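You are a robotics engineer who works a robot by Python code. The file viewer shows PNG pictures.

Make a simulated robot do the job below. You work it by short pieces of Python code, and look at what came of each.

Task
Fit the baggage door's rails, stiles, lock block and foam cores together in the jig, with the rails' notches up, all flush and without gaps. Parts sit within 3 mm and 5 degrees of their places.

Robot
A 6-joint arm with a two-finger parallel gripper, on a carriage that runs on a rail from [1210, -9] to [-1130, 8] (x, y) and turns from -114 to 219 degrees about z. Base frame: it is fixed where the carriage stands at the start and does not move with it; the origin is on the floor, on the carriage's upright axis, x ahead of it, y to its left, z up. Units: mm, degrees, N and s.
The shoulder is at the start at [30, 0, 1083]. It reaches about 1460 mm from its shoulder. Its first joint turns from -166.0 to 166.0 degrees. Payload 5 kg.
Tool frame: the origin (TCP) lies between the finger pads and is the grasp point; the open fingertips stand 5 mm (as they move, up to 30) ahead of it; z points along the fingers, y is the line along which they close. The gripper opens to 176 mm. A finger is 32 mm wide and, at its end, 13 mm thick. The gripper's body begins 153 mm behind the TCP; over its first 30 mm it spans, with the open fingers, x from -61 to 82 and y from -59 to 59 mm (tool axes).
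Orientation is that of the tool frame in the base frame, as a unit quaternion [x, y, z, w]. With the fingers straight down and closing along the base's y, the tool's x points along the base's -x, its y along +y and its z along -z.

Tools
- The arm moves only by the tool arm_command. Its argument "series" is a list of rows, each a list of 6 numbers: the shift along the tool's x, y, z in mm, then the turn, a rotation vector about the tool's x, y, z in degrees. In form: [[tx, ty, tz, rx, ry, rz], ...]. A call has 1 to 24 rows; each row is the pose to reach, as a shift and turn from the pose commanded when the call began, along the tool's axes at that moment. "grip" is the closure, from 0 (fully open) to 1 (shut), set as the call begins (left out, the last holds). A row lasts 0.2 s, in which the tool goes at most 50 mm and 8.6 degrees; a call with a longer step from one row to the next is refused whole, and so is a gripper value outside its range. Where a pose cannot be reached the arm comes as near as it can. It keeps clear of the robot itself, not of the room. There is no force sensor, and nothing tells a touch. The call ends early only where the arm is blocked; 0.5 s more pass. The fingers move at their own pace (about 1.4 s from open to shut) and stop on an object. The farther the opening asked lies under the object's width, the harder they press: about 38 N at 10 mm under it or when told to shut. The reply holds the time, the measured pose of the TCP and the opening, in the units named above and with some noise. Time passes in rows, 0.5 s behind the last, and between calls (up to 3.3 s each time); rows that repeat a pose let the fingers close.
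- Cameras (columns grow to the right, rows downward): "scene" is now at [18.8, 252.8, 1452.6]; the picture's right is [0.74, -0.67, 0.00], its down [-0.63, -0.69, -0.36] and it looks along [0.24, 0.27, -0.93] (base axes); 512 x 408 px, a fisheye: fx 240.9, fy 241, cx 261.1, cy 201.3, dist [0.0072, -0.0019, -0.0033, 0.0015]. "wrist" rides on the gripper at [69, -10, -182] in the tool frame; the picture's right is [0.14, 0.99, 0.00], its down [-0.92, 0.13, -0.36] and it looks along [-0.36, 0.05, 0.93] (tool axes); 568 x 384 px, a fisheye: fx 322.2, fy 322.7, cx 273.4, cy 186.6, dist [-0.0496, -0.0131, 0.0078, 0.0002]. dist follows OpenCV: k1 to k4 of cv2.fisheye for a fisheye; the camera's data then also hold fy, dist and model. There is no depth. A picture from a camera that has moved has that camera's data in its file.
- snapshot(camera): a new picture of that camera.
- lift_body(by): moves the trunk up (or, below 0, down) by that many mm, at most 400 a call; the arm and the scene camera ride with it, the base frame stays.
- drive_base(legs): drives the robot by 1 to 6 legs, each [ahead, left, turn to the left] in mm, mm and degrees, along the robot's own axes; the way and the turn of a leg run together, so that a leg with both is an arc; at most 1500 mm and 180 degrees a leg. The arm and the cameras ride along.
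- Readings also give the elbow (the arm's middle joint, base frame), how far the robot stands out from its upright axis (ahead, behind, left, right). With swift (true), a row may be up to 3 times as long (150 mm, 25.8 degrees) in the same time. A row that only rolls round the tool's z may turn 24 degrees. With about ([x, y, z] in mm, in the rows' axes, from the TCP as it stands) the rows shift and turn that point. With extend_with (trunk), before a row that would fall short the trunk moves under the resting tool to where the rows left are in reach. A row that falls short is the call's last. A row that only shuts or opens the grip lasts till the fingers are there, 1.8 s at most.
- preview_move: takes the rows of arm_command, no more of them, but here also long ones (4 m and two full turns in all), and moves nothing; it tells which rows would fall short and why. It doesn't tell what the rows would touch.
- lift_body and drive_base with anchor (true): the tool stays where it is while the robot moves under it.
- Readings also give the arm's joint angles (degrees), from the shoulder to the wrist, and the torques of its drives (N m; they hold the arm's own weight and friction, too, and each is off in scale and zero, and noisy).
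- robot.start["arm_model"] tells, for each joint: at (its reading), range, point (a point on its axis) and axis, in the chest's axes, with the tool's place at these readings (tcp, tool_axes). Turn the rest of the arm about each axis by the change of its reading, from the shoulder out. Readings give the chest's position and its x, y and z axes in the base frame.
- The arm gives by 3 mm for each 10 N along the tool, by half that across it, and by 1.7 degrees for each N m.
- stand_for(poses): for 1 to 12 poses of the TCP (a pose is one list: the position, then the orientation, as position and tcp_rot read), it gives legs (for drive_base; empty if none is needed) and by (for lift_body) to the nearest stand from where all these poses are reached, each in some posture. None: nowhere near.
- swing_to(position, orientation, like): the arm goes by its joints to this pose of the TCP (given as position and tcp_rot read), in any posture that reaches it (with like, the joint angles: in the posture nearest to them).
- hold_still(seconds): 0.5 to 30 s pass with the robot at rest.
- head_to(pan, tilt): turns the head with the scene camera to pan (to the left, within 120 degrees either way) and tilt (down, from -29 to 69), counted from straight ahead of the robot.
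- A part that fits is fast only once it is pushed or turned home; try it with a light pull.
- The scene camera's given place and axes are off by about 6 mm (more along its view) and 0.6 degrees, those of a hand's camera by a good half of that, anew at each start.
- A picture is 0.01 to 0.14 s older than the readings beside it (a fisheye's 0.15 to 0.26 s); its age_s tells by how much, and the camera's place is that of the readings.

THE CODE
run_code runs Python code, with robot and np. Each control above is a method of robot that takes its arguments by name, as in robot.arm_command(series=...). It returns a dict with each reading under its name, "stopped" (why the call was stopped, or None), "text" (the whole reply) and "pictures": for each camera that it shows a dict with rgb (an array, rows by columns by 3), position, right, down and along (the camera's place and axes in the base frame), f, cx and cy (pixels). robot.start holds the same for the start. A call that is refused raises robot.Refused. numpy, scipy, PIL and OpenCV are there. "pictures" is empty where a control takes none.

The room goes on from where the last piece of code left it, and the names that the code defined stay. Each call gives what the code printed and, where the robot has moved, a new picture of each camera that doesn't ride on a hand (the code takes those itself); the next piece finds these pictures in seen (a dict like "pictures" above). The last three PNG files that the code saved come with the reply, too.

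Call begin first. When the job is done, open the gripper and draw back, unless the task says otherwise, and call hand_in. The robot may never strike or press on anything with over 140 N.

Request:
begin()

```text
The code runs in /workdir/runs/start0.
time: 0.0
position: [690.6, 329.7, 1064.4]
tcp_rot: [0.0, 1.0, 0.0, 0.0]
grip_width: 176.1
joint angles: [-26.5, 26.8, 0.0, 99.6, 0.0, 53.5, 26.4]
joint torques: [0.4, -55.39, -0.25, -18.54, -0.07, 0.29, 0.03]
elbow: [327.6, 148.3, 1642.8]
trunk travel left (down, up): [-50.0, 300.0]
robot x, y, heading: [0.9, 0.3, 0.1]
stands out: [1441.0, 1361.0, 449.0, 247.0]
chest position: [-0.3, 0.1, 1082.5]
chest axes: [[1.0, 0.0, 0.0], [0.0, 1.0, 0.0], [0.0, 0.0, 1.0]]
head pan, tilt: [47.8, 68.9]
at 0 s; pictures: scene
```

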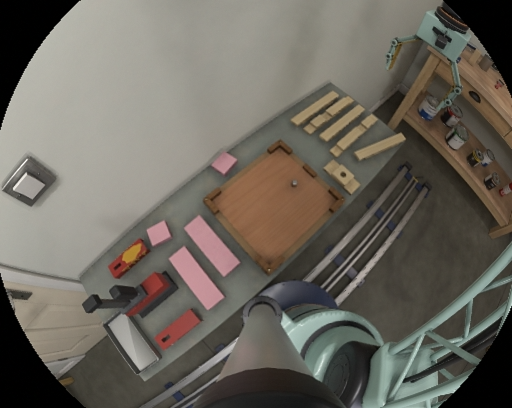

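```python
import pprint
from PIL import Image
s=robot.start
for k,v in s.items():
    if k!='pictures': print(k, v)
for k,v in s['pictures'].items():
    print(k,{a:b for a,b in v.items() if a!='rgb'})
Image.fromarray(s['pictures']['scene']['rgb']).resize((1536,1224),Image.LANCZOS).save('s0.png')
r=robot.snapshot(camera='wrist')
print(r.keys()); p=r['pictures']['wrist']
print({a:b for a,b in p.items() if a!='rgb'})
Image.fromarray(p['rgb']).resize((1136,768),Image.LANCZOS).save('w0.png')
```

```text
stopped None
text time: 0.0
position: [690.6, 329.7, 1064.4]
tcp_rot: [0.0, 1.0, 0.0, 0.0]
grip_width: 176.1
joint angles: [-26.5, 26.8, 0.0, 99.6, 0.0, 53.5, 26.4]
joint torques: [0.4, -55.39, -0.25, -18.54, -0.07, 0.29, 0.03]
elbow: [327.6, 148.3, 1642.8]
trunk travel left (down, up): [-50.0, 300.0]
robot x, y, heading: [0.9, 0.3, 0.1]
stands out: [1441.0, 1361.0, 449.0, 247.0]
chest position: [-0.3, 0.1, 1082.5]
chest axes: [[1.0, 0.0, 0.0], [0.0, 1.0, 0.0], [0.0, 0.0, 1.0]]
head pan, tilt: [47.8, 68.9]
time 0.0
position [690.6, 329.7, 1064.4]
tcp_rot [0.0, 1.0, 0.0, 0.0]
grip_width 176.1
joint angles [-26.5, 26.8, 0.0, 99.6, 0.0, 53.5, 26.4]
joint torques [0.4, -55.39, -0.25, -18.54, -0.07, 0.29, 0.03]
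elbow [327.6, 148.3, 1642.8]
trunk travel left (down, up) [-50.0, 300.0]
robot x, y, heading [0.9, 0.3, 0.1]
stands out [1441.0, 1361.0, 449.0, 247.0]
chest position [-0.3, 0.1, 1082.5]
chest axes [[1.0, 0.0, 0.0], [0.0, 1.0, 0.0], [0.0, 0.0, 1.0]]
head pan, tilt [47.8, 68.9]
arm_model {'at': [-26.45, 26.85, 0.0, 99.64, 0.0, 53.5, 26.45], 'range': [[-164.0, 164.0], [-84.0, 118.0], [0.0, 0.0], [2.0, 147.0], [-164.0, 164.0], [-115.0, 115.0], [-172.0, 172.0]], 'point': [[30.0, 0.0, -178.0], [30.0, 0.0, 0.0], [108.8, 39.2, 173.9], [328.6, 148.6, 559.2], [460.9, 214.4, 505.9], [691.2, 328.9, 315.7], [691.2, 328.9, 245.7]], 'axis': [[0.0, 0.0, -1.0], [-0.4454, 0.8953, 0.0], [0.0, 0.0, 0.0], [-0.4454, 0.8953, 0.0], [0.7198, 0.3581, -0.5947], [-0.4455, 0.8953, 0.0], [0.0001, 0.0, -1.0]], 'slides': [False, False, False, False, False, False, False], 'tcp': [691.2, 328.9, -17.3], 'tool_axes': [[-1.0, -0.0001, -0.0001], [-0.0001, 1.0, 0.0], [0.0001, 0.0, -1.0]]}
scene {'position': array([  18.8,  252.8, 1452.6]), 'right': array([ 0.7407, -0.6718,  0.    ]), 'down': array([-0.6268, -0.6911, -0.3599]), 'along': array([ 0.2418,  0.2666, -0.933 ]), 'f': 240.9, 'cx': 261.1, 'cy': 201.3, 'fy': 241.0, 'dist': array([ 0.0072, -0.0019, -0.0033,  0.0015]), 'model': 'fisheye', 'age_s': 0.239}
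wrist {'position': array([ 624.6,  319.1, 1246.8]), 'right': array([-1.381e-01,  9.904e-01, -1.000e-04]), 'down': array([0.9231, 0.1287, 0.3623]), 'along': array([ 0.3588,  0.0499, -0.9321]), 'f': 322.2, 'cx': 273.4, 'cy': 186.6, 'fy': 322.7, 'dist': array([-0.0496, -0.0131,  0.0078,  0.0002]), 'model': 'fisheye', 'age_s': 0.17}
dict_keys(['stopped', 'text', 'taken', 'pictures'])
{'position': array([ 624.6,  319.1, 1246.8]), 'right': array([-1.381e-01,  9.904e-01, -1.000e-04]), 'down': array([0.9231, 0.1287, 0.3623]), 'along': array([ 0.3588,  0.0499, -0.9321]), 'f': 322.2, 'cx': 273.4, 'cy': 186.6, 'fy': 322.7, 'dist': array([-0.0496, -0.0131,  0.0078,  0.0002]), 'model': 'fisheye', 'age_s': 0.17}
at 0 s; pictures: s0.png, w0.png
```

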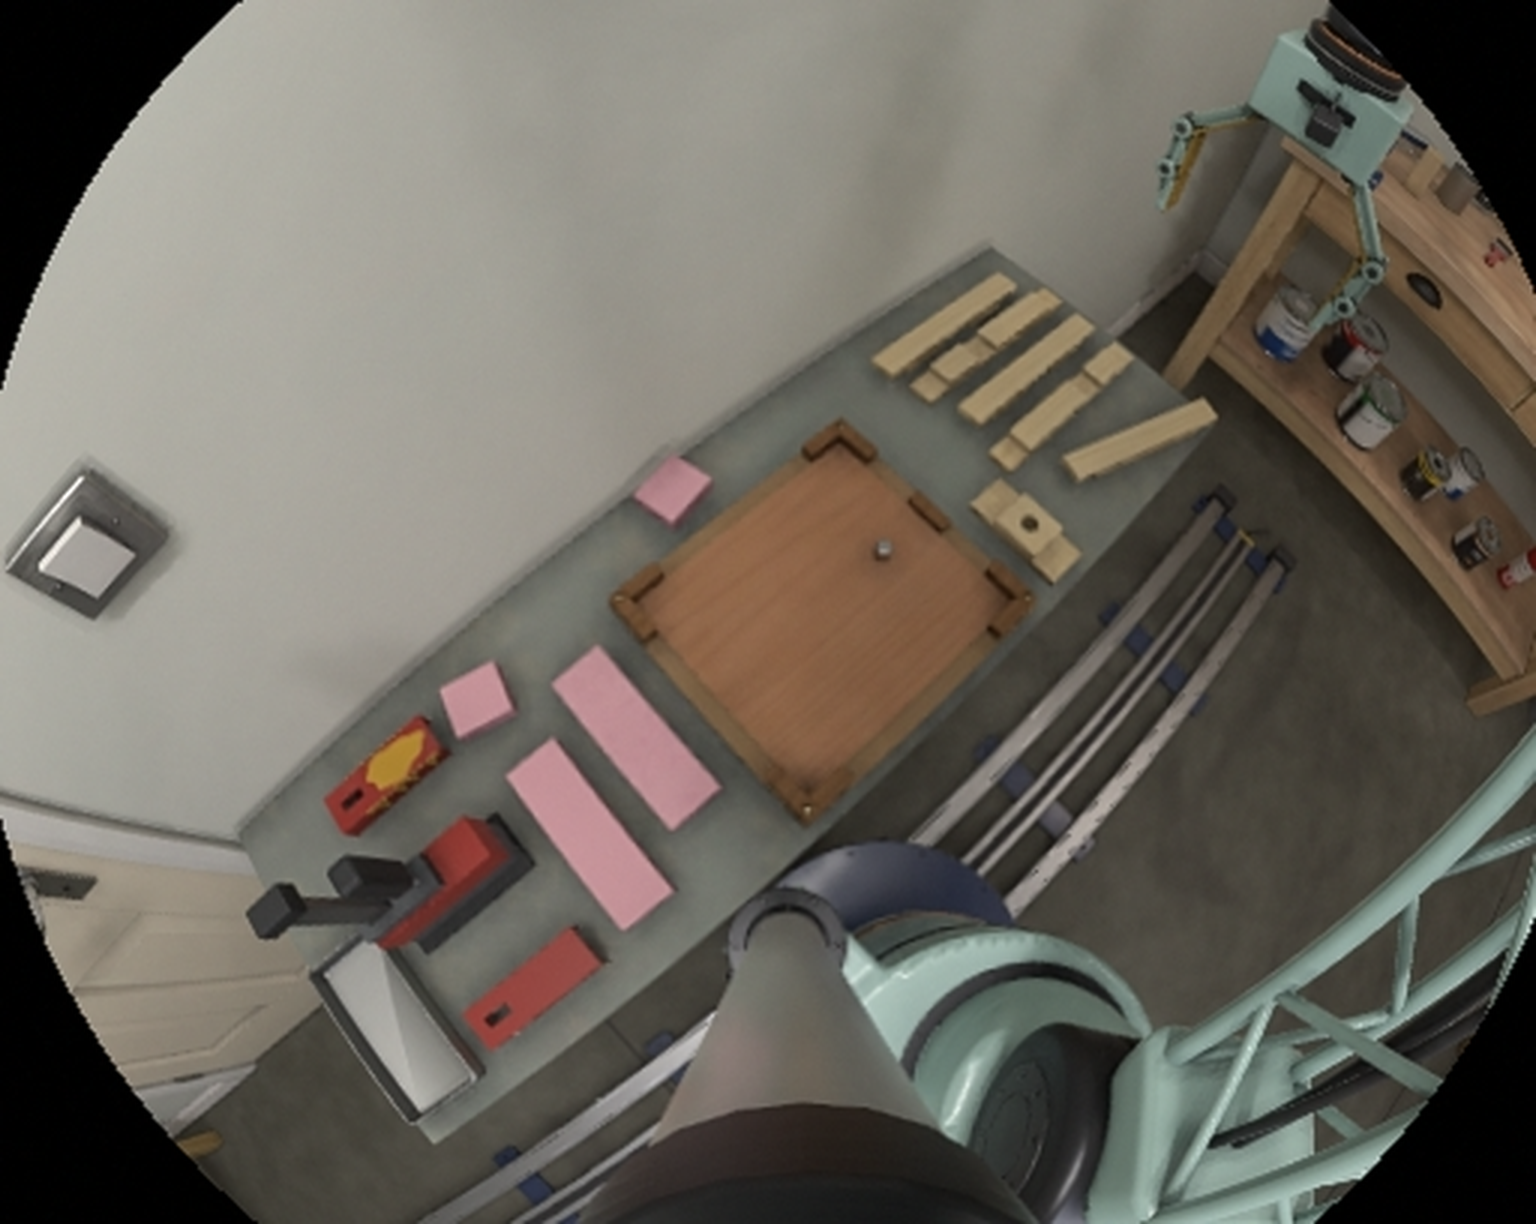

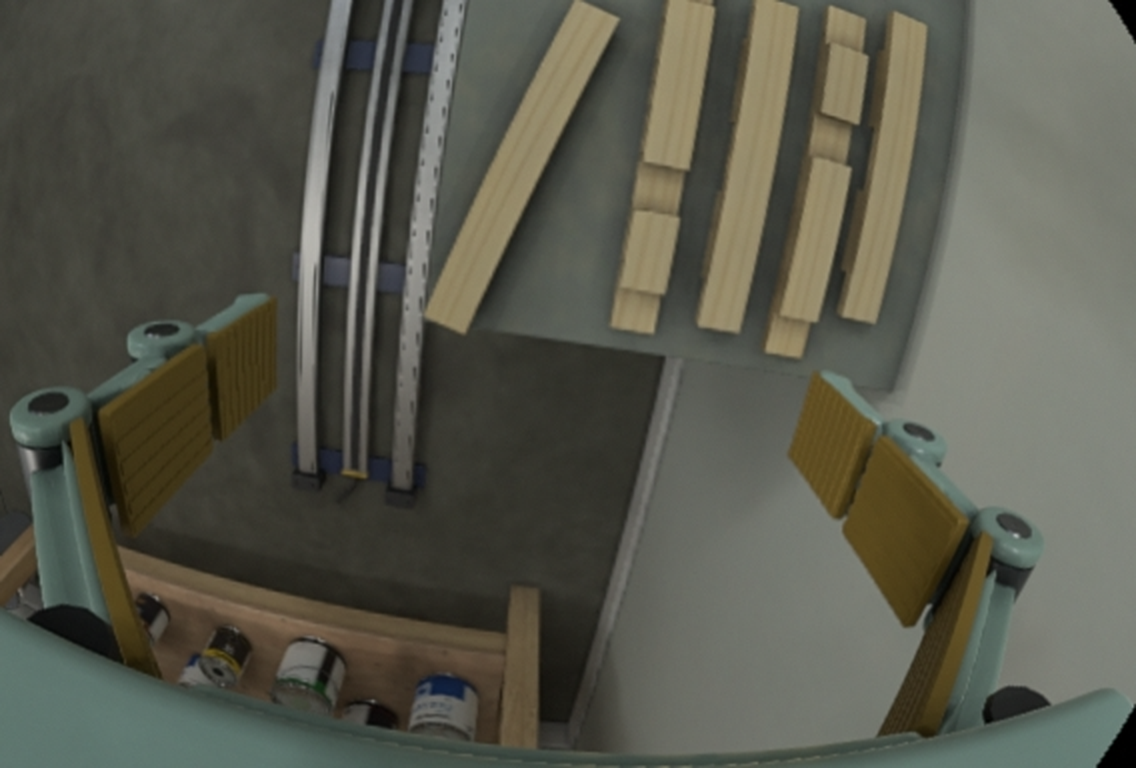

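```python
import cv2, time
from scipy.spatial.transform import Rotation as Rot
def Rcam(p): return np.stack([p['right'],p['down'],p['along']],1)
def proj(p,P):
    P=np.asarray(P,float); sh=P.shape[:-1]
    c=(P.reshape(-1,3)-p['position'])@Rcam(p)
    r=np.hypot(c[:,0],c[:,1]); th=np.arctan2(r,c[:,2]); k=p['dist']
    td=th*(1+k[0]*th**2+k[1]*th**4+k[2]*th**6+k[3]*th**8)
    sc=td/np.maximum(r,1e-9)
    return np.stack([p['f']*c[:,0]*sc+p['cx'],p['fy']*c[:,1]*sc+p['cy']],1).reshape(*sh,2)
def ray(p,uv):
    uv=np.asarray(uv,float); sh=uv.shape[:-1]; uv=uv.reshape(-1,2)
    x=(uv[:,0]-p['cx'])/p['f']; y=(uv[:,1]-p['cy'])/p['fy']
    td=np.hypot(x,y); th=td.copy(); k=p['dist']
    for i in range(20):
        f=th*(1+k[0]*th**2+k[1]*th**4+k[2]*th**6+k[3]*th**8)-td
        d=1+3*k[0]*th**2+5*k[1]*th**4+7*k[2]*th**6+9*k[3]*th**8
        th-=f/d
    s=np.sin(th)/np.maximum(td,1e-9)
    c=np.stack([x*s,y*s,np.cos(th)],1)
    return (c@Rcam(p).T).reshape(*sh,3)
def onz(p,uv,z):
    d=ray(p,uv); t=(z-p['position'][2])/d[...,2]
    return p['position']+d*t[...,None]
def tri(obs):
    A=np.zeros((3,3));b=np.zeros(3)
    for p,uv in obs:
        d=ray(p,uv); M=np.eye(3)-np.outer(d,d); A+=M; b+=M@p['position']
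    X=np.linalg.solve(A,b)
    return X,[np.round(proj(p,X)-uv,1) for p,uv in obs]
def ortho(p,x0,x1,y0,y1,z,s=1.0,grid=50,interp=cv2.INTER_CUBIC):
    # image: right = +x, up = +y
    xs=x0+(np.arange(int((x1-x0)*s))+.5)/s; ys=y1-(np.arange(int((y1-y0)*s))+.5)/s
    X,Y=np.meshgrid(xs,ys); uv=proj(p,np.stack([X,Y,np.full_like(X,z)],-1)).astype(np.float32)
    im=cv2.remap(p['rgb'],uv[...,0],uv[...,1],interp)
    if grid:
        ov=im.copy()
        for x in np.arange(np.ceil(x0/grid)*grid,x1,grid):
            u=int((x-x0)*s); cv2.line(ov,(u,0),(u,im.shape[0]),(0,255,255),1)
        for y in np.arange(np.ceil(y0/grid)*grid,y1,grid):
            v=int((y1-y)*s); cv2.line(ov,(0,v),(im.shape[1],v),(0,255,255),1)
        im=cv2.addWeighted(ov,.22,im,.78,0)
        for x in np.arange(np.ceil(x0/grid)*grid,x1,grid):
            u=int((x-x0)*s); cv2.putText(im,str(int(x)),(u+2,12),0,.4,(255,255,0),1)
        for y in np.arange(np.ceil(y0/grid)*grid,y1,grid):
            v=int((y1-y)*s); cv2.putText(im,str(int(y)),(2,v-2),0,.4,(255,255,0),1)
    return im
def save(n,im,s=1):
    if s!=1: im=cv2.resize(im,None,fx=s,fy=s,interpolation=cv2.INTER_CUBIC)
    Image.fromarray(im).save(n)
S0=s['pictures']['scene']; W0=p
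for a,b in [((992,246),(894,391)),((1216,416),(464,333)),((1016,284),(875,323)),((1133,355),(654,333))]:
    print(tri([(S0,(np.array(a)+.5)/3-.5),(W0,(np.array(b)+.5)/2-.5)]))
```

```text
(array([776.99750746, 649.75535394, 783.686907  ]), [array([0. , 0.1]), array([0.2, 0.1])])
(array([777.51337343, 268.73619091, 792.31971405]), [array([-1.9, -1.2]), array([-5.9,  0.2])])
(array([710.57280572, 573.80932097, 818.25892158]), [array([-1.2, -2.5]), array([-6.2, -3. ])])
(array([752.12976401, 403.61525608, 804.25053988]), [array([-2. , -2.2]), array([-7.7, -1.6])])
at 0 s; pictures: none, as the robot has not moved
```

```python
save('o0.png',ortho(S0,-600,900,150,750,785,1.0))
save('o1.png',ortho(W0,450,850,200,700,805,2.0))
```

```text
at 0 s; pictures: o0.png, o1.png
```

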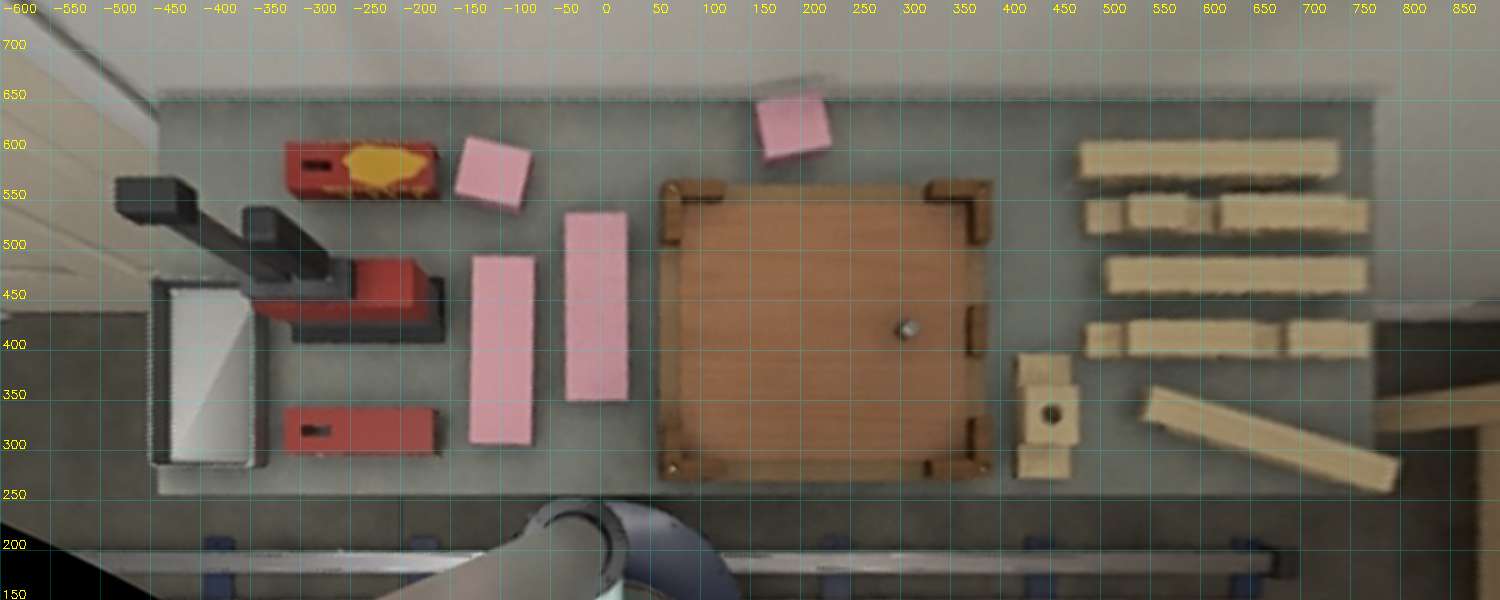

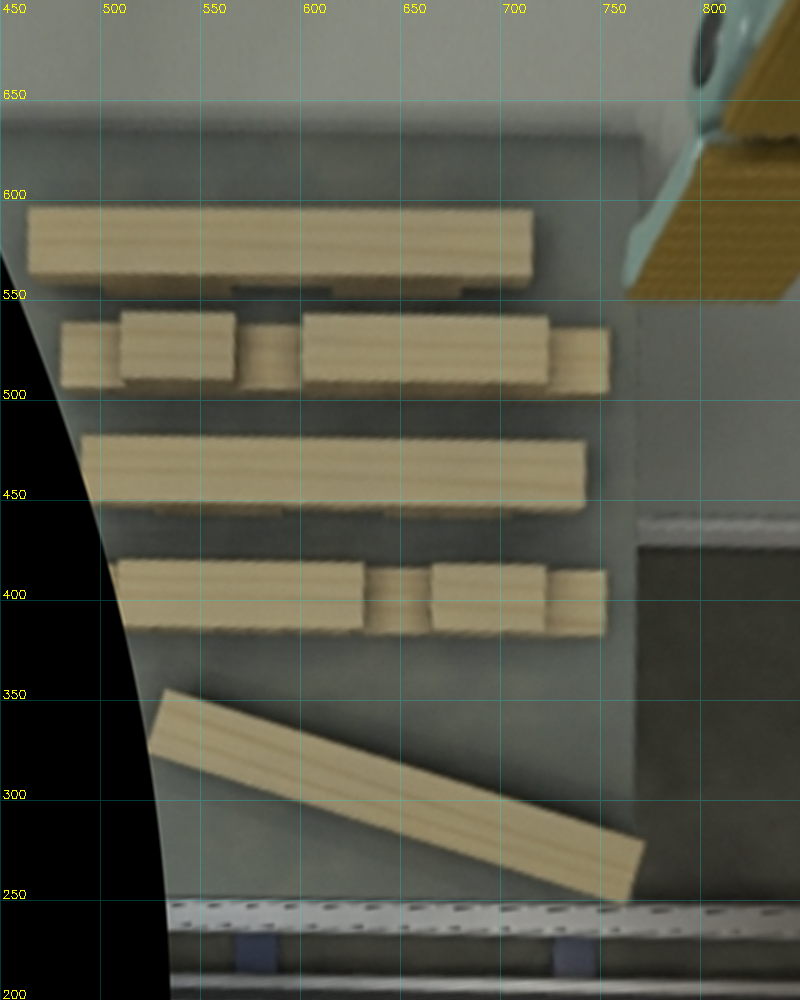

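```python
rs=[robot.hold_still(seconds=0.5) for i in range(6)]
for r in rs: print(r['position'],r['tcp_rot'],r['robot x, y, heading'],r['grip_width'],r['joint torques'])
print(rs[0]['text'])
def Rdown(yaw,tilt=0,tiltx=0):
    # yaw 0: tool x -> -X, tool y -> +Y
    return (Rot.from_euler('z',yaw,degrees=True)*Rot.from_quat([0,1,0,0])*Rot.from_euler('y',tilt,degrees=True)*Rot.from_euler('x',tiltx,degrees=True))
for P,yw in [([620,580,800],0),([220,300,800],0),([220,530,800],0),([220,530,800],180),([100,420,800],90),([100,420,800],-90),([-100,400,800],90)]:
    r=robot.stand_for(poses=[P+list(Rdown(yw).as_quat())]); print(P,yw,r['text'])
```

```text
[690.7, 329.7, 1064.3] [0.0, 1.0, 0.0, 0.0] [0.9, 0.3, 0.1] 176.1 [0.34, -55.67, -1.04, -18.44, -0.07, 0.18, -0.08]
[690.6, 329.7, 1064.4] [0.0, 1.0, 0.0, 0.0] [0.9, 0.3, 0.1] 176.1 [0.4, -56.33, -0.11, -18.18, -0.04, 0.13, -0.07]
[690.6, 329.7, 1064.4] [0.0, 1.0, 0.0, 0.0] [0.9, 0.3, 0.1] 176.1 [0.33, -55.39, -0.71, -18.65, -0.01, 0.16, -0.08]
[690.6, 329.7, 1064.4] [0.0, 1.0, 0.0, 0.0] [0.9, 0.3, 0.1] 176.1 [0.4, -55.59, -0.58, -18.34, -0.14, 0.1, 0.04]
[690.6, 329.7, 1064.4] [0.0, 1.0, 0.0, 0.0] [0.9, 0.3, 0.1] 176.1 [0.09, -55.74, -0.44, -18.45, -0.11, 0.15, 0.0]
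[690.6, 329.7, 1064.4] [0.0, 1.0, 0.0, 0.0] [0.9, 0.3, 0.1] 176.1 [0.54, -55.56, -0.2, -18.59, -0.17, 0.11, 0.0]
time: 0.5
position: [690.7, 329.7, 1064.3]
tcp_rot: [0.0, 1.0, 0.0, 0.0]
grip_width: 176.1
joint angles: [-26.4, 26.9, 0.0, 99.6, 0.0, 53.5, 26.4]
joint torques: [0.34, -55.67, -1.04, -18.44, -0.07, 0.18, -0.08]
elbow: [327.6, 148.3, 1642.8]
trunk travel left (down, up): [-50.0, 300.0]
robot x, y, heading: [0.9, 0.3, 0.1]
stands out: [1441.0, 1361.0, 449.0, 247.0]
chest position: [-0.3, 0.1, 1082.5]
chest axes: [[1.0, 0.0, 0.0], [0.0, 1.0, 0.0], [0.0, 0.0, 1.0]]
head pan, tilt: [47.8, 68.9]
[620, 580, 800] 0 legs: []
by: 0.0
[220, 300, 800] 0 legs: [[-142.8, 1.1, 0.0]]
by: 0.0
[220, 530, 800] 0 legs: []
by: 100.0
[220, 530, 800] 180 legs: []
by: 100.0
[100, 420, 800] 90 legs: []
by: 200.0
[100, 420, 800] -90 legs: []
by: 200.0
[-100, 400, 800] 90 legs: []
by: 200.0
at 3 s; pictures: scene
```

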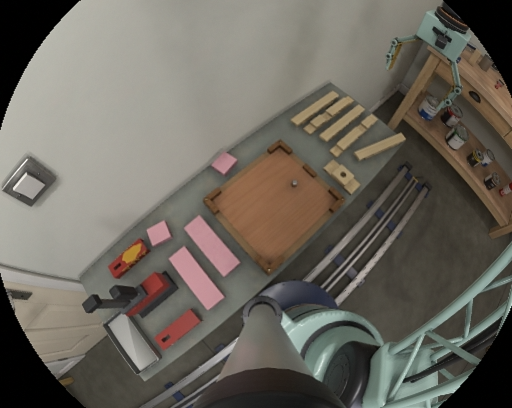

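```python
class St: pass
st=St(); st.last=rs[-1]
def meas(r=None):
    r=r or st.last
    return np.array(r['position'],float),Rot.from_quat(r['tcp_rot'])
def sync():
    st.P,st.R=meas()
sync(); st.grip=0.0
def brief(r=None):
    r=r or st.last
    P,R=meas(r); e=(R*Rot.from_quat([0,1,0,0]).inv()).as_euler('xyz',degrees=True)
    print('t',r['time'],'P',P,'rpy',np.round(e,2),'err',np.round(P-st.P,1),np.round((R*st.R.inv()).as_rotvec(degrees=True),2),'w',r['grip_width'],'q',r['joint angles'],'stop',r['stopped'])
def rows_to(P,R,step=40,astep=7,hold=0,P0=None,R0=None):
    P0=st.P if P0 is None else P0; R0=st.R if R0 is None else R0
    d=R0.inv().apply(np.asarray(P,float)-P0); rv=(R0.inv()*R).as_rotvec(degrees=True)
    n=max(1,int(np.ceil(max(np.linalg.norm(d)/step,np.linalg.norm(rv)/astep))))
    return d,rv,n
def goto(P,R=None,step=40,astep=7,grip=None,hold=1,quiet=False):
    R=st.R if R is None else R; P=np.asarray(P,float)
    while True:
        d,rv,n=rows_to(P,R,step,astep)
        m=min(n,24-hold); fin=(m==n)
        ser=[list(np.r_[d,rv]*(i+1)/n) for i in range(m)]
        if fin: ser+=[ser[-1]]*hold
        kw={}
        if grip is not None: kw['grip']=grip; st.grip=grip; grip=None
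        r=robot.arm_command(series=[[float(a) for a in x] for x in ser],**kw); st.last=r
        f=m/n
        st.P=st.P+st.R.apply(d*f); st.R=st.R*Rot.from_rotvec(rv*f,degrees=True)
        if r['stopped']:
            print('STOPPED',r['text']); brief(); sync(); raise RuntimeError('stopped')
        if fin: break
    if not quiet: brief()
    return r
def rel(dx=0,dy=0,dz=0,**k): return goto(st.P+[dx,dy,dz],**k)
def setgrip(g,quiet=False):
    st.grip=g
    r=robot.arm_command(series=[[0,0,0,0,0,0]]*2,grip=float(g)); st.last=r
    if not quiet: brief()
    return r
def prev(P,R):
    d,rv,n=rows_to(P,R); n=min(n,20)
    r=robot.preview_move(series=[[float(a) for a in np.r_[d,rv]*(i+1)/n] for i in range(n)]); print(r['text']); return r
views={}
def snap(name=None,cam='wrist'):
    p=robot.snapshot(camera=cam)['pictures'][cam]
    p=dict(p); p['tcp']=meas(); 
    if name: views[name]=p
    return p
r=robot.drive_base(legs=[[-220,0,0]]); st.last=r; print(r['text']); sync()
prev([560,430,980],Rdown(0))
prev([260,430,980],Rdown(0))
```

```text
time: 5.0
position: [467.4, 335.2, 1065.0]
tcp_rot: [-0.003, 1.0, 0.0, 0.001]
grip_width: 176.1
joint angles: [-26.5, 26.8, 0.0, 99.7, 0.0, 53.4, 26.5]
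joint torques: [1.29, -55.48, -0.25, -17.93, -0.21, 0.17, 0.01]
elbow: [105.5, 153.2, 1643.1]
trunk travel left (down, up): [-50.0, 300.0]
robot x, y, heading: [-218.2, 2.2, 0.5]
stands out: [1664.0, 1140.0, 449.0, 247.0]
chest position: [-221.2, 2.6, 1082.6]
chest axes: [[1.0, 0.0054, 0.0], [-0.0054, 1.0, -0.0001], [0.0, 0.0001, 1.0]]
head pan, tilt: [47.8, 68.9]
every row is in reach
every row is in reach
at 5 s; pictures: scene
```

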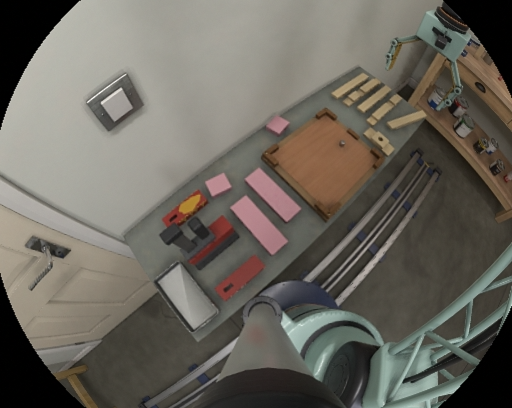

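```python
goto([560,440,920],Rdown(0)); a=snap('A1'); save('a1.png',a['rgb'],2)
goto([400,380,920]); a=snap('A2'); save('a2.png',a['rgb'],2)
goto([200,420,940]); a=snap('A3'); save('a3.png',a['rgb'],2)
```

```text
t 6.9 P [557.8 440.4 922.6] rpy [-0.    0.11 -0.23] err [-2.2  0.4  2.6] [ 0.    0.11 -0.23] w 176.1 q [-29.9, 43.5, 0.0, 86.3, 0.1, 50.2, 30.4] stop None
t 9.1 P [401.7 378.  919.4] rpy [-0.    0.11 -0.23] err [ 1.7 -2.  -0.6] [ 0.    0.11 -0.23] w 176.1 q [-32.0, 32.7, 0.0, 111.0, 0.1, 36.3, 32.3] stop None
t 11.0 P [200.1 420.1 941.1] rpy [ 0.   -0.23 -0.23] err [0.1 0.1 1.1] [ 0.   -0.23 -0.23] w 176.1 q [-46.5, 23.5, 0.0, 126.7, -0.2, 29.7, 47.2] stop None
at 11 s; pictures: scene, a1.png, a2.png, a3.png
```

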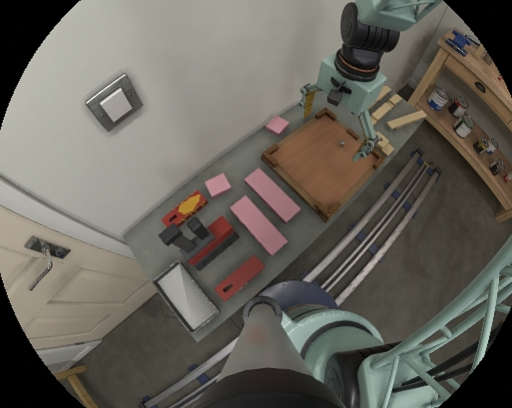

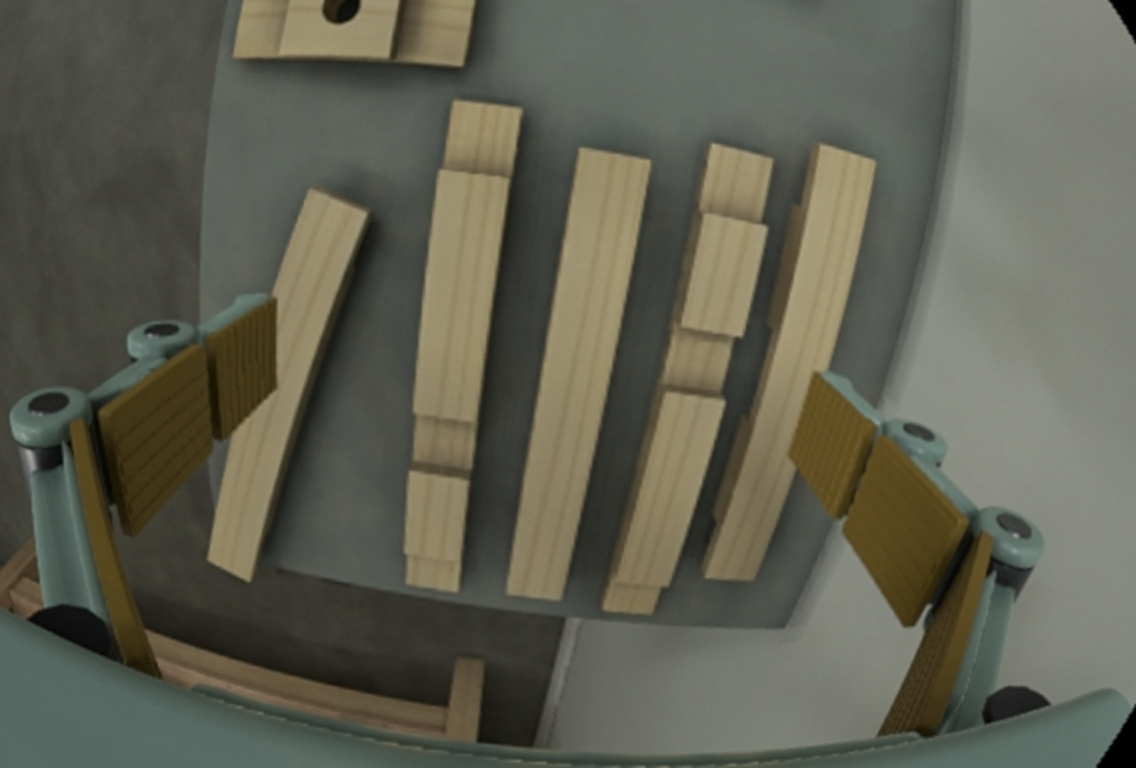

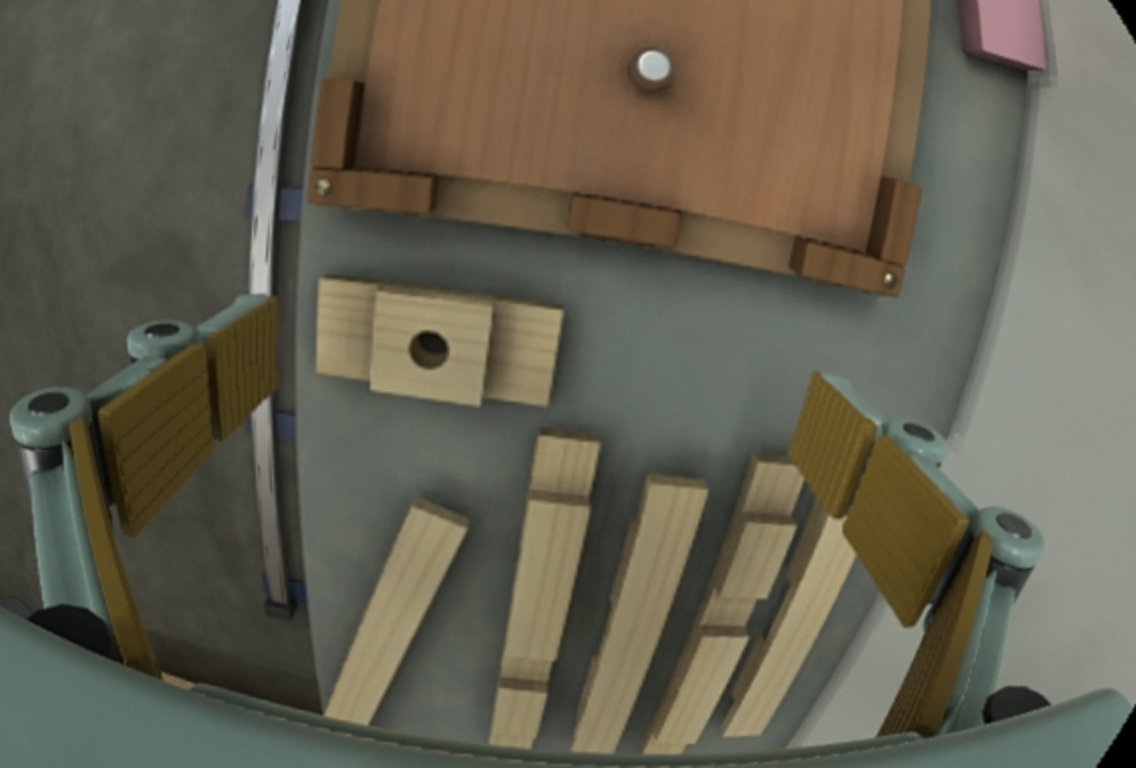

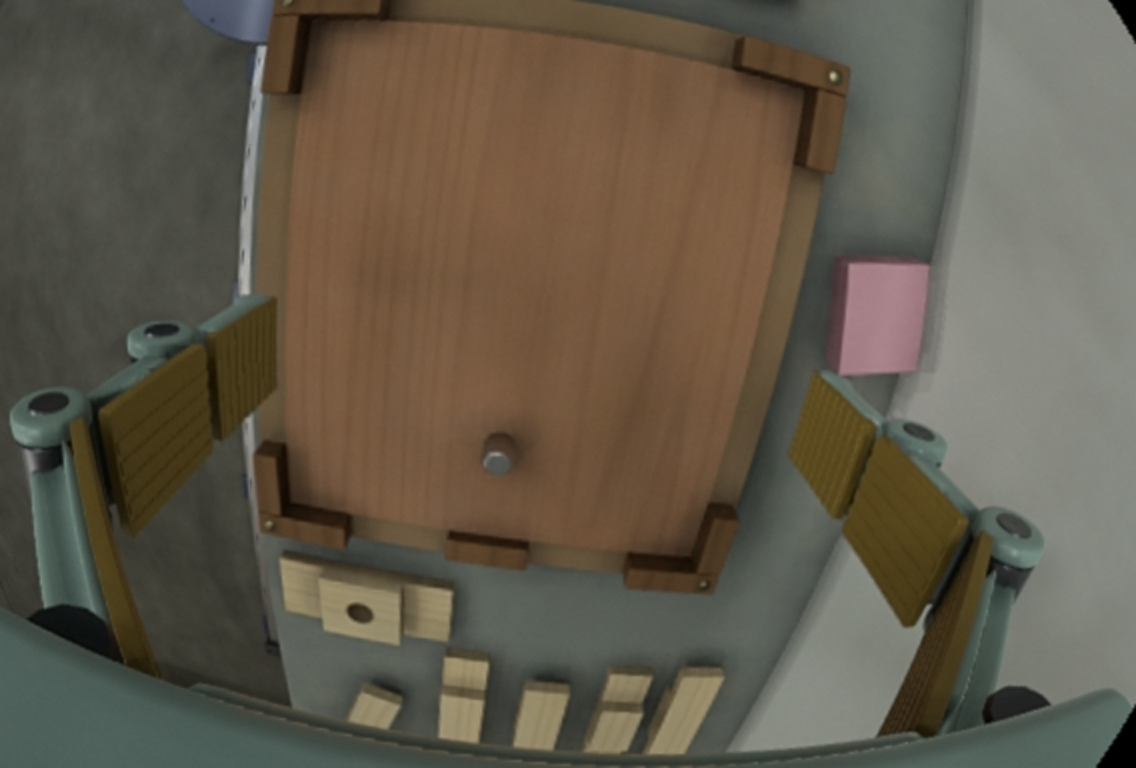

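```python
goto([215,420,960],Rdown(90)); a=snap('A4'); save('a1.png',a['rgb'],2)
goto([260,420,950],Rdown(180)); a=snap('A5'); save('a2.png',a['rgb'],2)
goto([100,420,930],Rdown(180)); a=snap('A6'); save('a3.png',a['rgb'],2)
```

```text
t 14.0 P [215.4 418.5 961. ] rpy [ 8.000e-02 -2.400e-01  9.016e+01] err [ 0.4 -1.5  1. ] [0.24 0.08 0.16] w 176.1 q [-45.2, 22.6, 0.0, 124.7, 0.2, 32.7, -44.9] stop None
t 17.2 P [260.9 419.6 949.9] rpy [ 1.1000e-01 -0.0000e+00 -1.7966e+02] err [ 0.9 -0.4 -0.1] [-0.11 -0.    0.34] w 176.1 q [-42.3, 25.4, 0.0, 120.9, 0.0, 33.8, -137.7] stop None
t 18.1 P [186.6 420.3 940.9] rpy [ 1.1000e-01  3.4000e-01 -1.7989e+02] err [86.6  0.3 10.9] [-0.11 -0.34  0.11] w 176.1 q [-47.6, 23.0, 0.0, 127.8, -0.6, 29.1, -131.7] stop None
at 18 s; pictures: scene, a1.png, a2.png, a3.png
```

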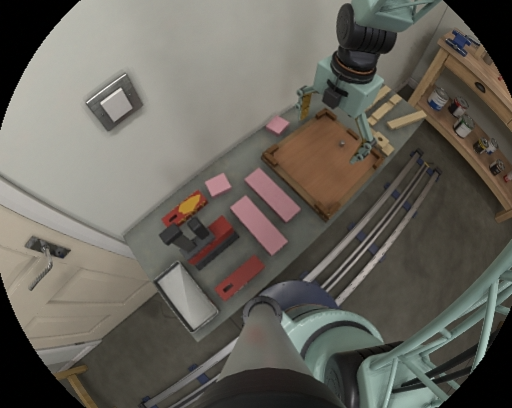

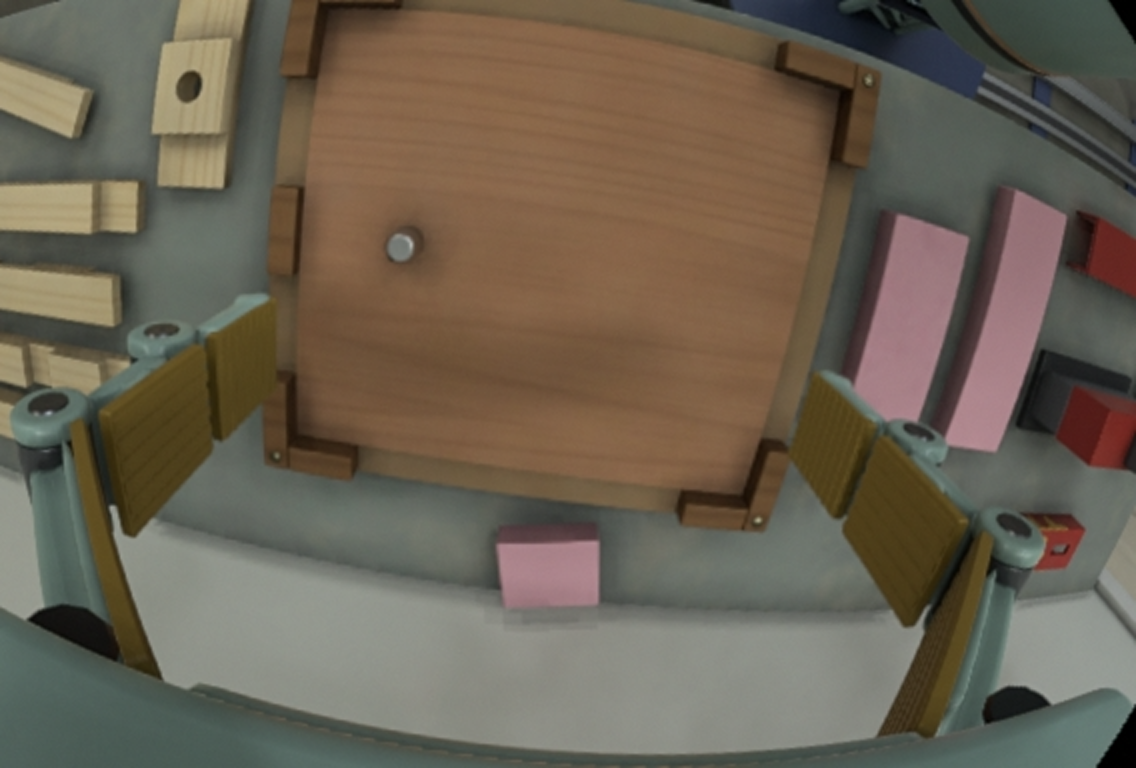

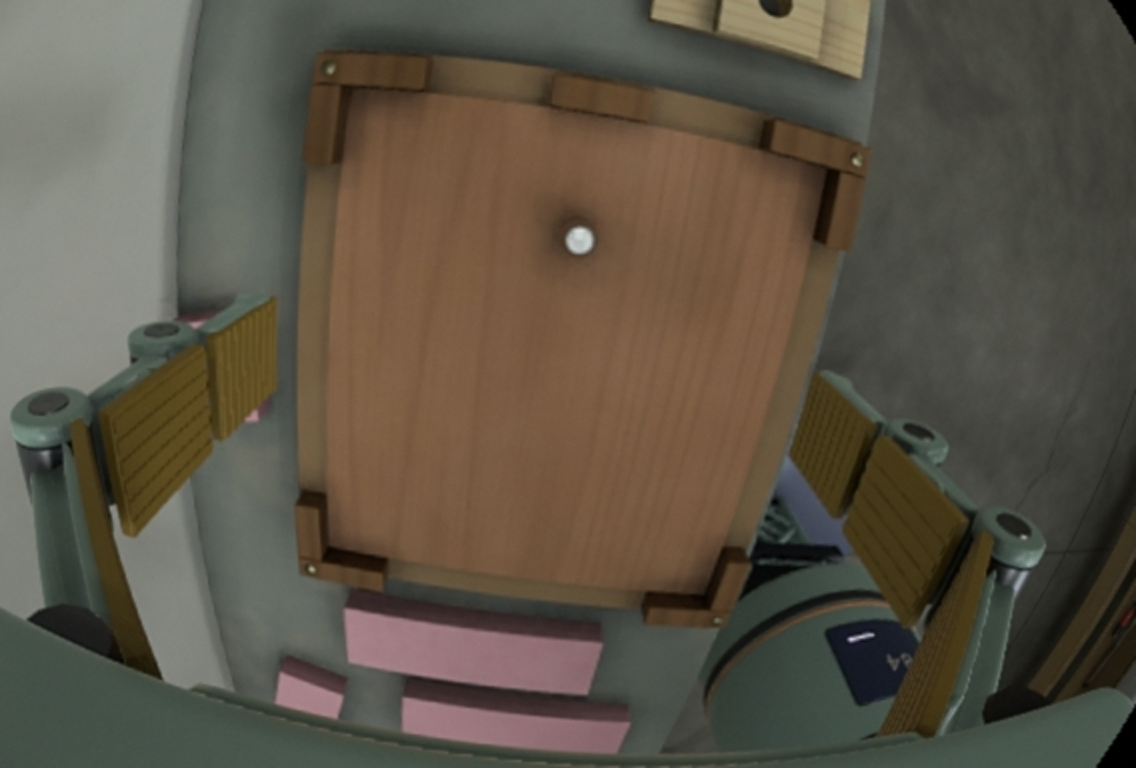

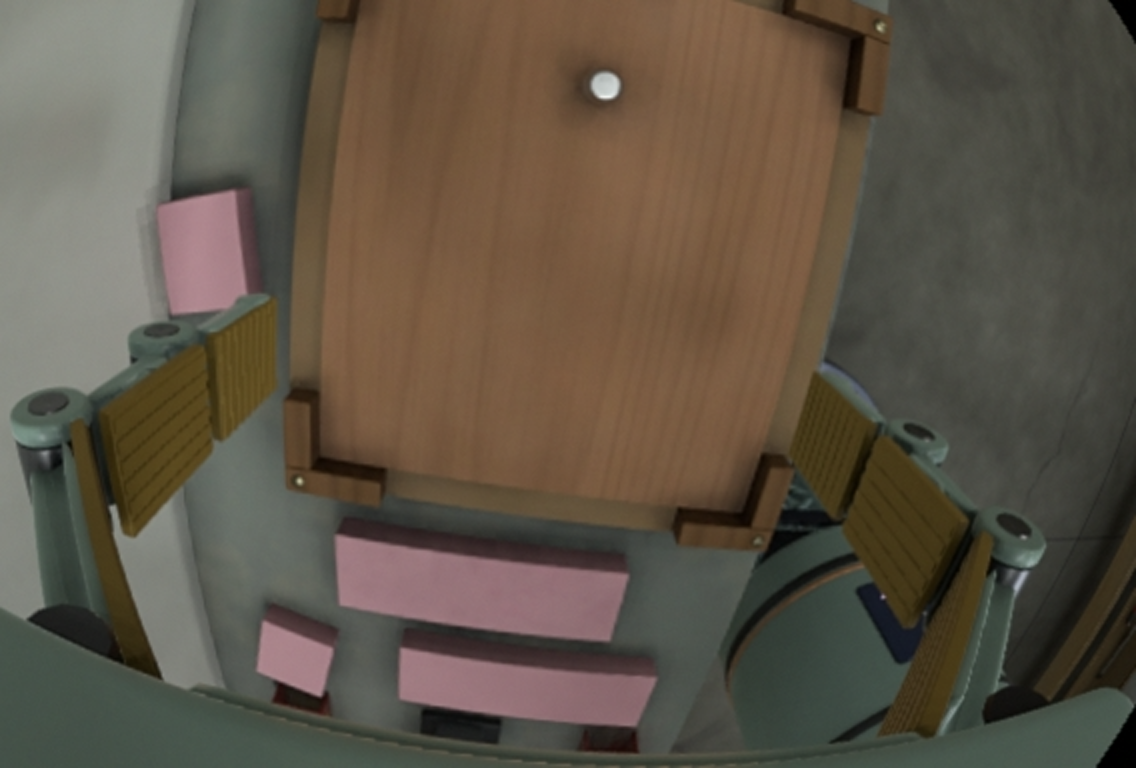

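```python
print(st.last['text']); print(st.last.keys())
sync()
for P,yw in [([100,420,930],180),([100,420,810],90),([220,300,810],0),([220,530,810],0),([220,530,810],180),([95,420,860],90)]:
    print(P,yw); prev(P,Rdown(yw))
```

```text
time: 18.1
position: [186.6, 420.3, 940.9]
tcp_rot: [1.0, 0.001, 0.003, 0.001]
grip_width: 176.1
joint angles: [-47.6, 23.0, 0.0, 127.8, -0.6, 29.1, -131.7]
joint torques: [0.6, -45.32, -0.07, -12.91, -0.5, -0.12, 0.35]
elbow: [4.8, 223.2, 1662.3]
out of reach, approached as far as the arm can: row 3 (row 3: the arm would meet the robot's body; short by 23.0 mm and 0.0 degrees)
joints allow a turn about the tool's z of: [300.0, -40.0]
trunk travel left (down, up): [-50.0, 300.0]
robot x, y, heading: [-226.0, 2.9, 0.3]
stands out: [1664.0, 1139.0, 536.0, 247.0]
chest position: [-223.4, 2.5, 1082.6]
chest axes: [[1.0, 0.0053, 0.0], [-0.0053, 1.0, 0.0], [0.0, 0.0, 1.0]]
head pan, tilt: [47.8, 68.9]
dict_keys(['stopped', 'text', 'time', 'position', 'tcp_rot', 'grip_width', 'joint angles', 'joint torques', 'elbow', 'out of reach, approached as far as the arm can', "joints allow a turn about the tool's z of", 'trunk travel left (down, up)', 'robot x, y, heading', 'stands out', 'chest position', 'chest axes', 'head pan, tilt', 'pictures'])
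[100, 420, 930] 180
would fall short: row 1, 2, 3 (row 1: the arm would meet the robot's body; short by 29.0 mm and 0.0 degrees; the last pose is in reach with the trunk moved by 150.0 mm; with extend_with the robot looks for a place from which the rows are in reach)
[100, 420, 810] 90
would fall short: row 1, 2, 3, 4, 5, 6, 7, 8, 9, 10, 11, 12, 13 (row 1: the arm would meet the robot's body; short by 10.0 mm and 6.0 degrees; the last pose is in reach with the trunk moved by 50.0 mm; with extend_with the robot looks for a place from which the rows are in reach)
[220, 300, 810] 0
would fall short: row 6, 7, 8, 9, 10, 11, 12, 13, 14, 15, 16, 17, 18, 19, 20 (row 6: joint 6 at its end (1 is at the shoulder); short by 10.0 mm and 11.0 degrees; another posture of the arm reaches the last pose; with extend_with the robot looks for a place from which the rows are in reach)
[220, 530, 810] 0
would fall short: row 1, 2, 3, 4, 5, 6, 7, 8, 9, 10, 11, 12, 13, 14, 15, 16, 17, 18, 19, 20 (row 1: the arm would meet the robot's body; short by 6.0 mm and 6.0 degrees; another posture of the arm reaches the last pose; with extend_with the robot looks for a place from which the rows are in reach)
[220, 530, 810] 180
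would fall short: row 1, 2, 3, 4, 5 (row 1: the arm would meet the robot's body; short by 31.0 mm and 0.0 degrees; another posture of the arm reaches the last pose; with extend_with the robot looks for a place from which the rows are in reach)
[95, 420, 860] 90
would fall short: row 1, 2, 3, 4, 5, 6, 7, 8, 9, 10, 11, 12, 13 (row 1: the arm would meet the robot's body; short by 8.0 mm and 6.0 degrees; the last pose is in reach with the trunk moved by 100.0 mm; with extend_with the robot looks for a place from which the rows are in reach)
at 18 s; pictures: scene
```

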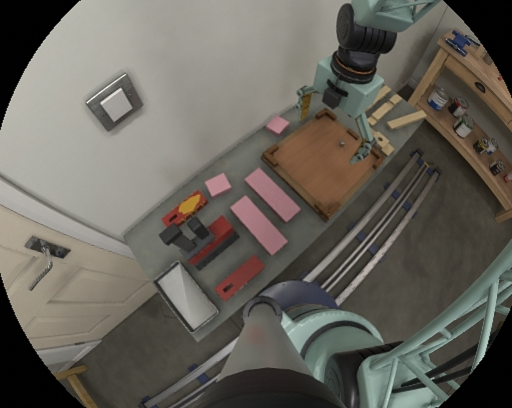

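```python
_goto=goto
def goto(P,R=None,step=40,astep=7,grip=None,hold=1,quiet=False):
    R=st.R if R is None else R; P=np.asarray(P,float)
    while True:
        d,rv,n=rows_to(P,R,step,astep)
        m=min(n,24-hold); fin=(m==n)
        ser=[list(np.r_[d,rv]*(i+1)/n) for i in range(m)]
        if fin: ser+=[ser[-1]]*hold
        kw={}
        if grip is not None: kw['grip']=grip; st.grip=grip; grip=None
        r=robot.arm_command(series=[[float(a) for a in x] for x in ser],**kw); st.last=r
        f=m/n
        st.P=st.P+st.R.apply(d*f); st.R=st.R*Rot.from_rotvec(rv*f,degrees=True)
        if r['stopped'] or any('out of reach' in k for k in r):
            print('STOPPED',r['text']); brief(); sync(); raise RuntimeError('stopped')
        if fin: break
    if not quiet: brief()
    return r
goto([330,330,1000],Rdown(90))
goto([400,100,1020],Rdown(0))
r=robot.drive_base(legs=[[0,0,38]]); st.last=r; print(r['text']); sync()
r=robot.head_to(pan=-12,tilt=52); st.last=r
```

```text
t 21.2 P [330.7 328.6 998.2] rpy [ 0.57 -0.24 89.67] err [ 0.7 -1.4 -1.8] [ 0.24  0.57 -0.32] w 176.1 q [-31.4, 22.1, 0.0, 118.6, 0.8, 39.7, -58.5] stop None
t 24.4 P [ 400.    97.5 1017.7] rpy [0.11 0.34 0.  ] err [ 0.  -2.5 -2.3] [ 0.11  0.34 -0.  ] w 176.1 q [-8.7, 19.8, 0.0, 119.6, 0.2, 41.0, 8.9] stop None
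time: 26.6
position: [211.0, 458.9, 1017.9]
tcp_rot: [-0.323, 0.946, -0.002, -0.003]
grip_width: 176.1
joint angles: [-8.8, 19.8, 0.0, 119.6, 0.0, 41.0, 9.2]
joint torques: [-0.36, -44.97, -0.37, -15.68, -0.3, 0.12, 0.14]
elbow: [-18.2, 212.8, 1680.1]
trunk travel left (down, up): [-50.0, 300.0]
robot x, y, heading: [-221.7, 1.8, 38.3]
stands out: [1384.0, 974.0, 814.0, 1141.0]
chest position: [-221.8, 1.4, 1083.1]
chest axes: [[0.7868, 0.6172, 0.0], [-0.6172, 0.7868, 0.0], [0.0, 0.0, 1.0]]
head pan, tilt: [47.8, 68.9]
at 28 s; pictures: scene
```

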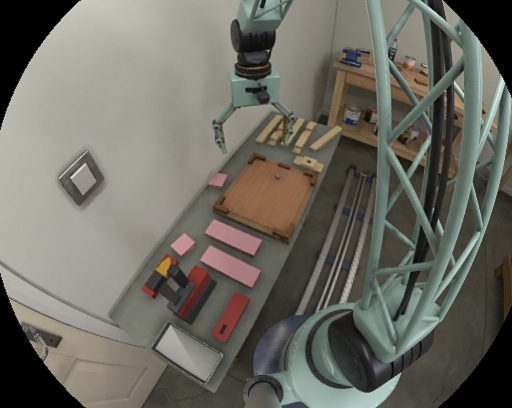

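```python
def settle(n=3,tol=0.25,atol=0.15,quiet=False):
    for i in range(n):
        P,R=meas(); e=st.P-P; er=(R.inv()*st.R).as_rotvec(degrees=True)
        if np.abs(e).max()<tol and np.abs(er).max()<atol: break
        row=[float(a) for a in np.r_[st.R.inv().apply(e),er]]
        st.last=robot.arm_command(series=[row,row])
    if not quiet: brief()
goto([200,400,920],Rdown(90)); settle(); a=snap('A7')
goto([20,420,930],Rdown(90)); settle(); a=snap('A8'); save('a1.png',a['rgb'],2)
goto([200,520,900],Rdown(90)); settle(); a=snap('A9'); save('a2.png',a['rgb'],2)
goto([430,340,880],Rdown(90)); settle(); a=snap('A10'); save('a3.png',a['rgb'],2)
```

```text
t 30.6 P [201.5 401.7 918.8] rpy [ 8.000e-02 -8.000e-02  8.984e+01] err [ 1.5  1.7 -1.2] [ 0.08  0.08 -0.16] w 176.1 q [-5.5, 24.2, 0.0, 130.1, 0.2, 25.8, -46.5] stop None
t 32.8 P [198.9 399.9 920.5] rpy [-8.000e-02  4.100e-01  9.065e+01] err [-1.1 -0.1  0.5] [-0.41 -0.08  0.65] w 176.1 q [-5.8, 24.2, 0.0, 130.2, -0.8, 25.8, -45.8] stop None
t 34.4 P [ 22.3 418.3 927.3] rpy [-0.57  0.24 90.4 ] err [ 2.3 -1.7 -2.7] [-0.24 -0.57  0.4 ] w 176.1 q [-23.3, 18.3, 0.0, 141.1, -1.7, 20.6, -27.4] stop None
t 36.3 P [ 21.8 419.7 930.2] rpy [-8.000e-02 -2.400e-01  9.049e+01] err [ 1.8 -0.3  0.2] [ 0.24 -0.08  0.49] w 176.1 q [-23.0, 18.1, 0.0, 141.1, 0.1, 20.6, -29.3] stop None
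t 38.0 P [200.3 519.8 901.8] rpy [-2.400e-01  8.000e-02  9.049e+01] err [ 0.3 -0.2  1.8] [-0.08 -0.24  0.49] w 176.1 q [-13.4, 30.2, 0.0, 120.1, -0.5, 29.6, -38.4] stop None
t 39.7 P [201.1 518.4 900.3] rpy [ 0.24 -0.24 89.84] err [ 1.1 -1.6  0.3] [ 0.24  0.24 -0.16] w 176.1 q [-13.0, 30.5, 0.0, 119.9, 0.7, 29.7, -39.4] stop None
t 41.8 P [431.6 340.8 882.6] rpy [ 0.32 -0.32 89.92] err [1.6 0.8 2.6] [ 0.32  0.32 -0.08] w 176.1 q [11.4, 35.6, 0.0, 111.5, 0.7, 33.3, -63.7] stop None
t 43.5 P [430.9 338.5 880.5] rpy [ 2.4e-01 -8.0e-02  9.0e+01] err [ 0.9 -1.5  0.5] [0.08 0.24 0.  ] w 176.1 q [11.3, 35.5, 0.0, 111.9, 0.3, 32.8, -63.4] stop None
at 43 s; pictures: scene, a1.png, a2.png, a3.png
```

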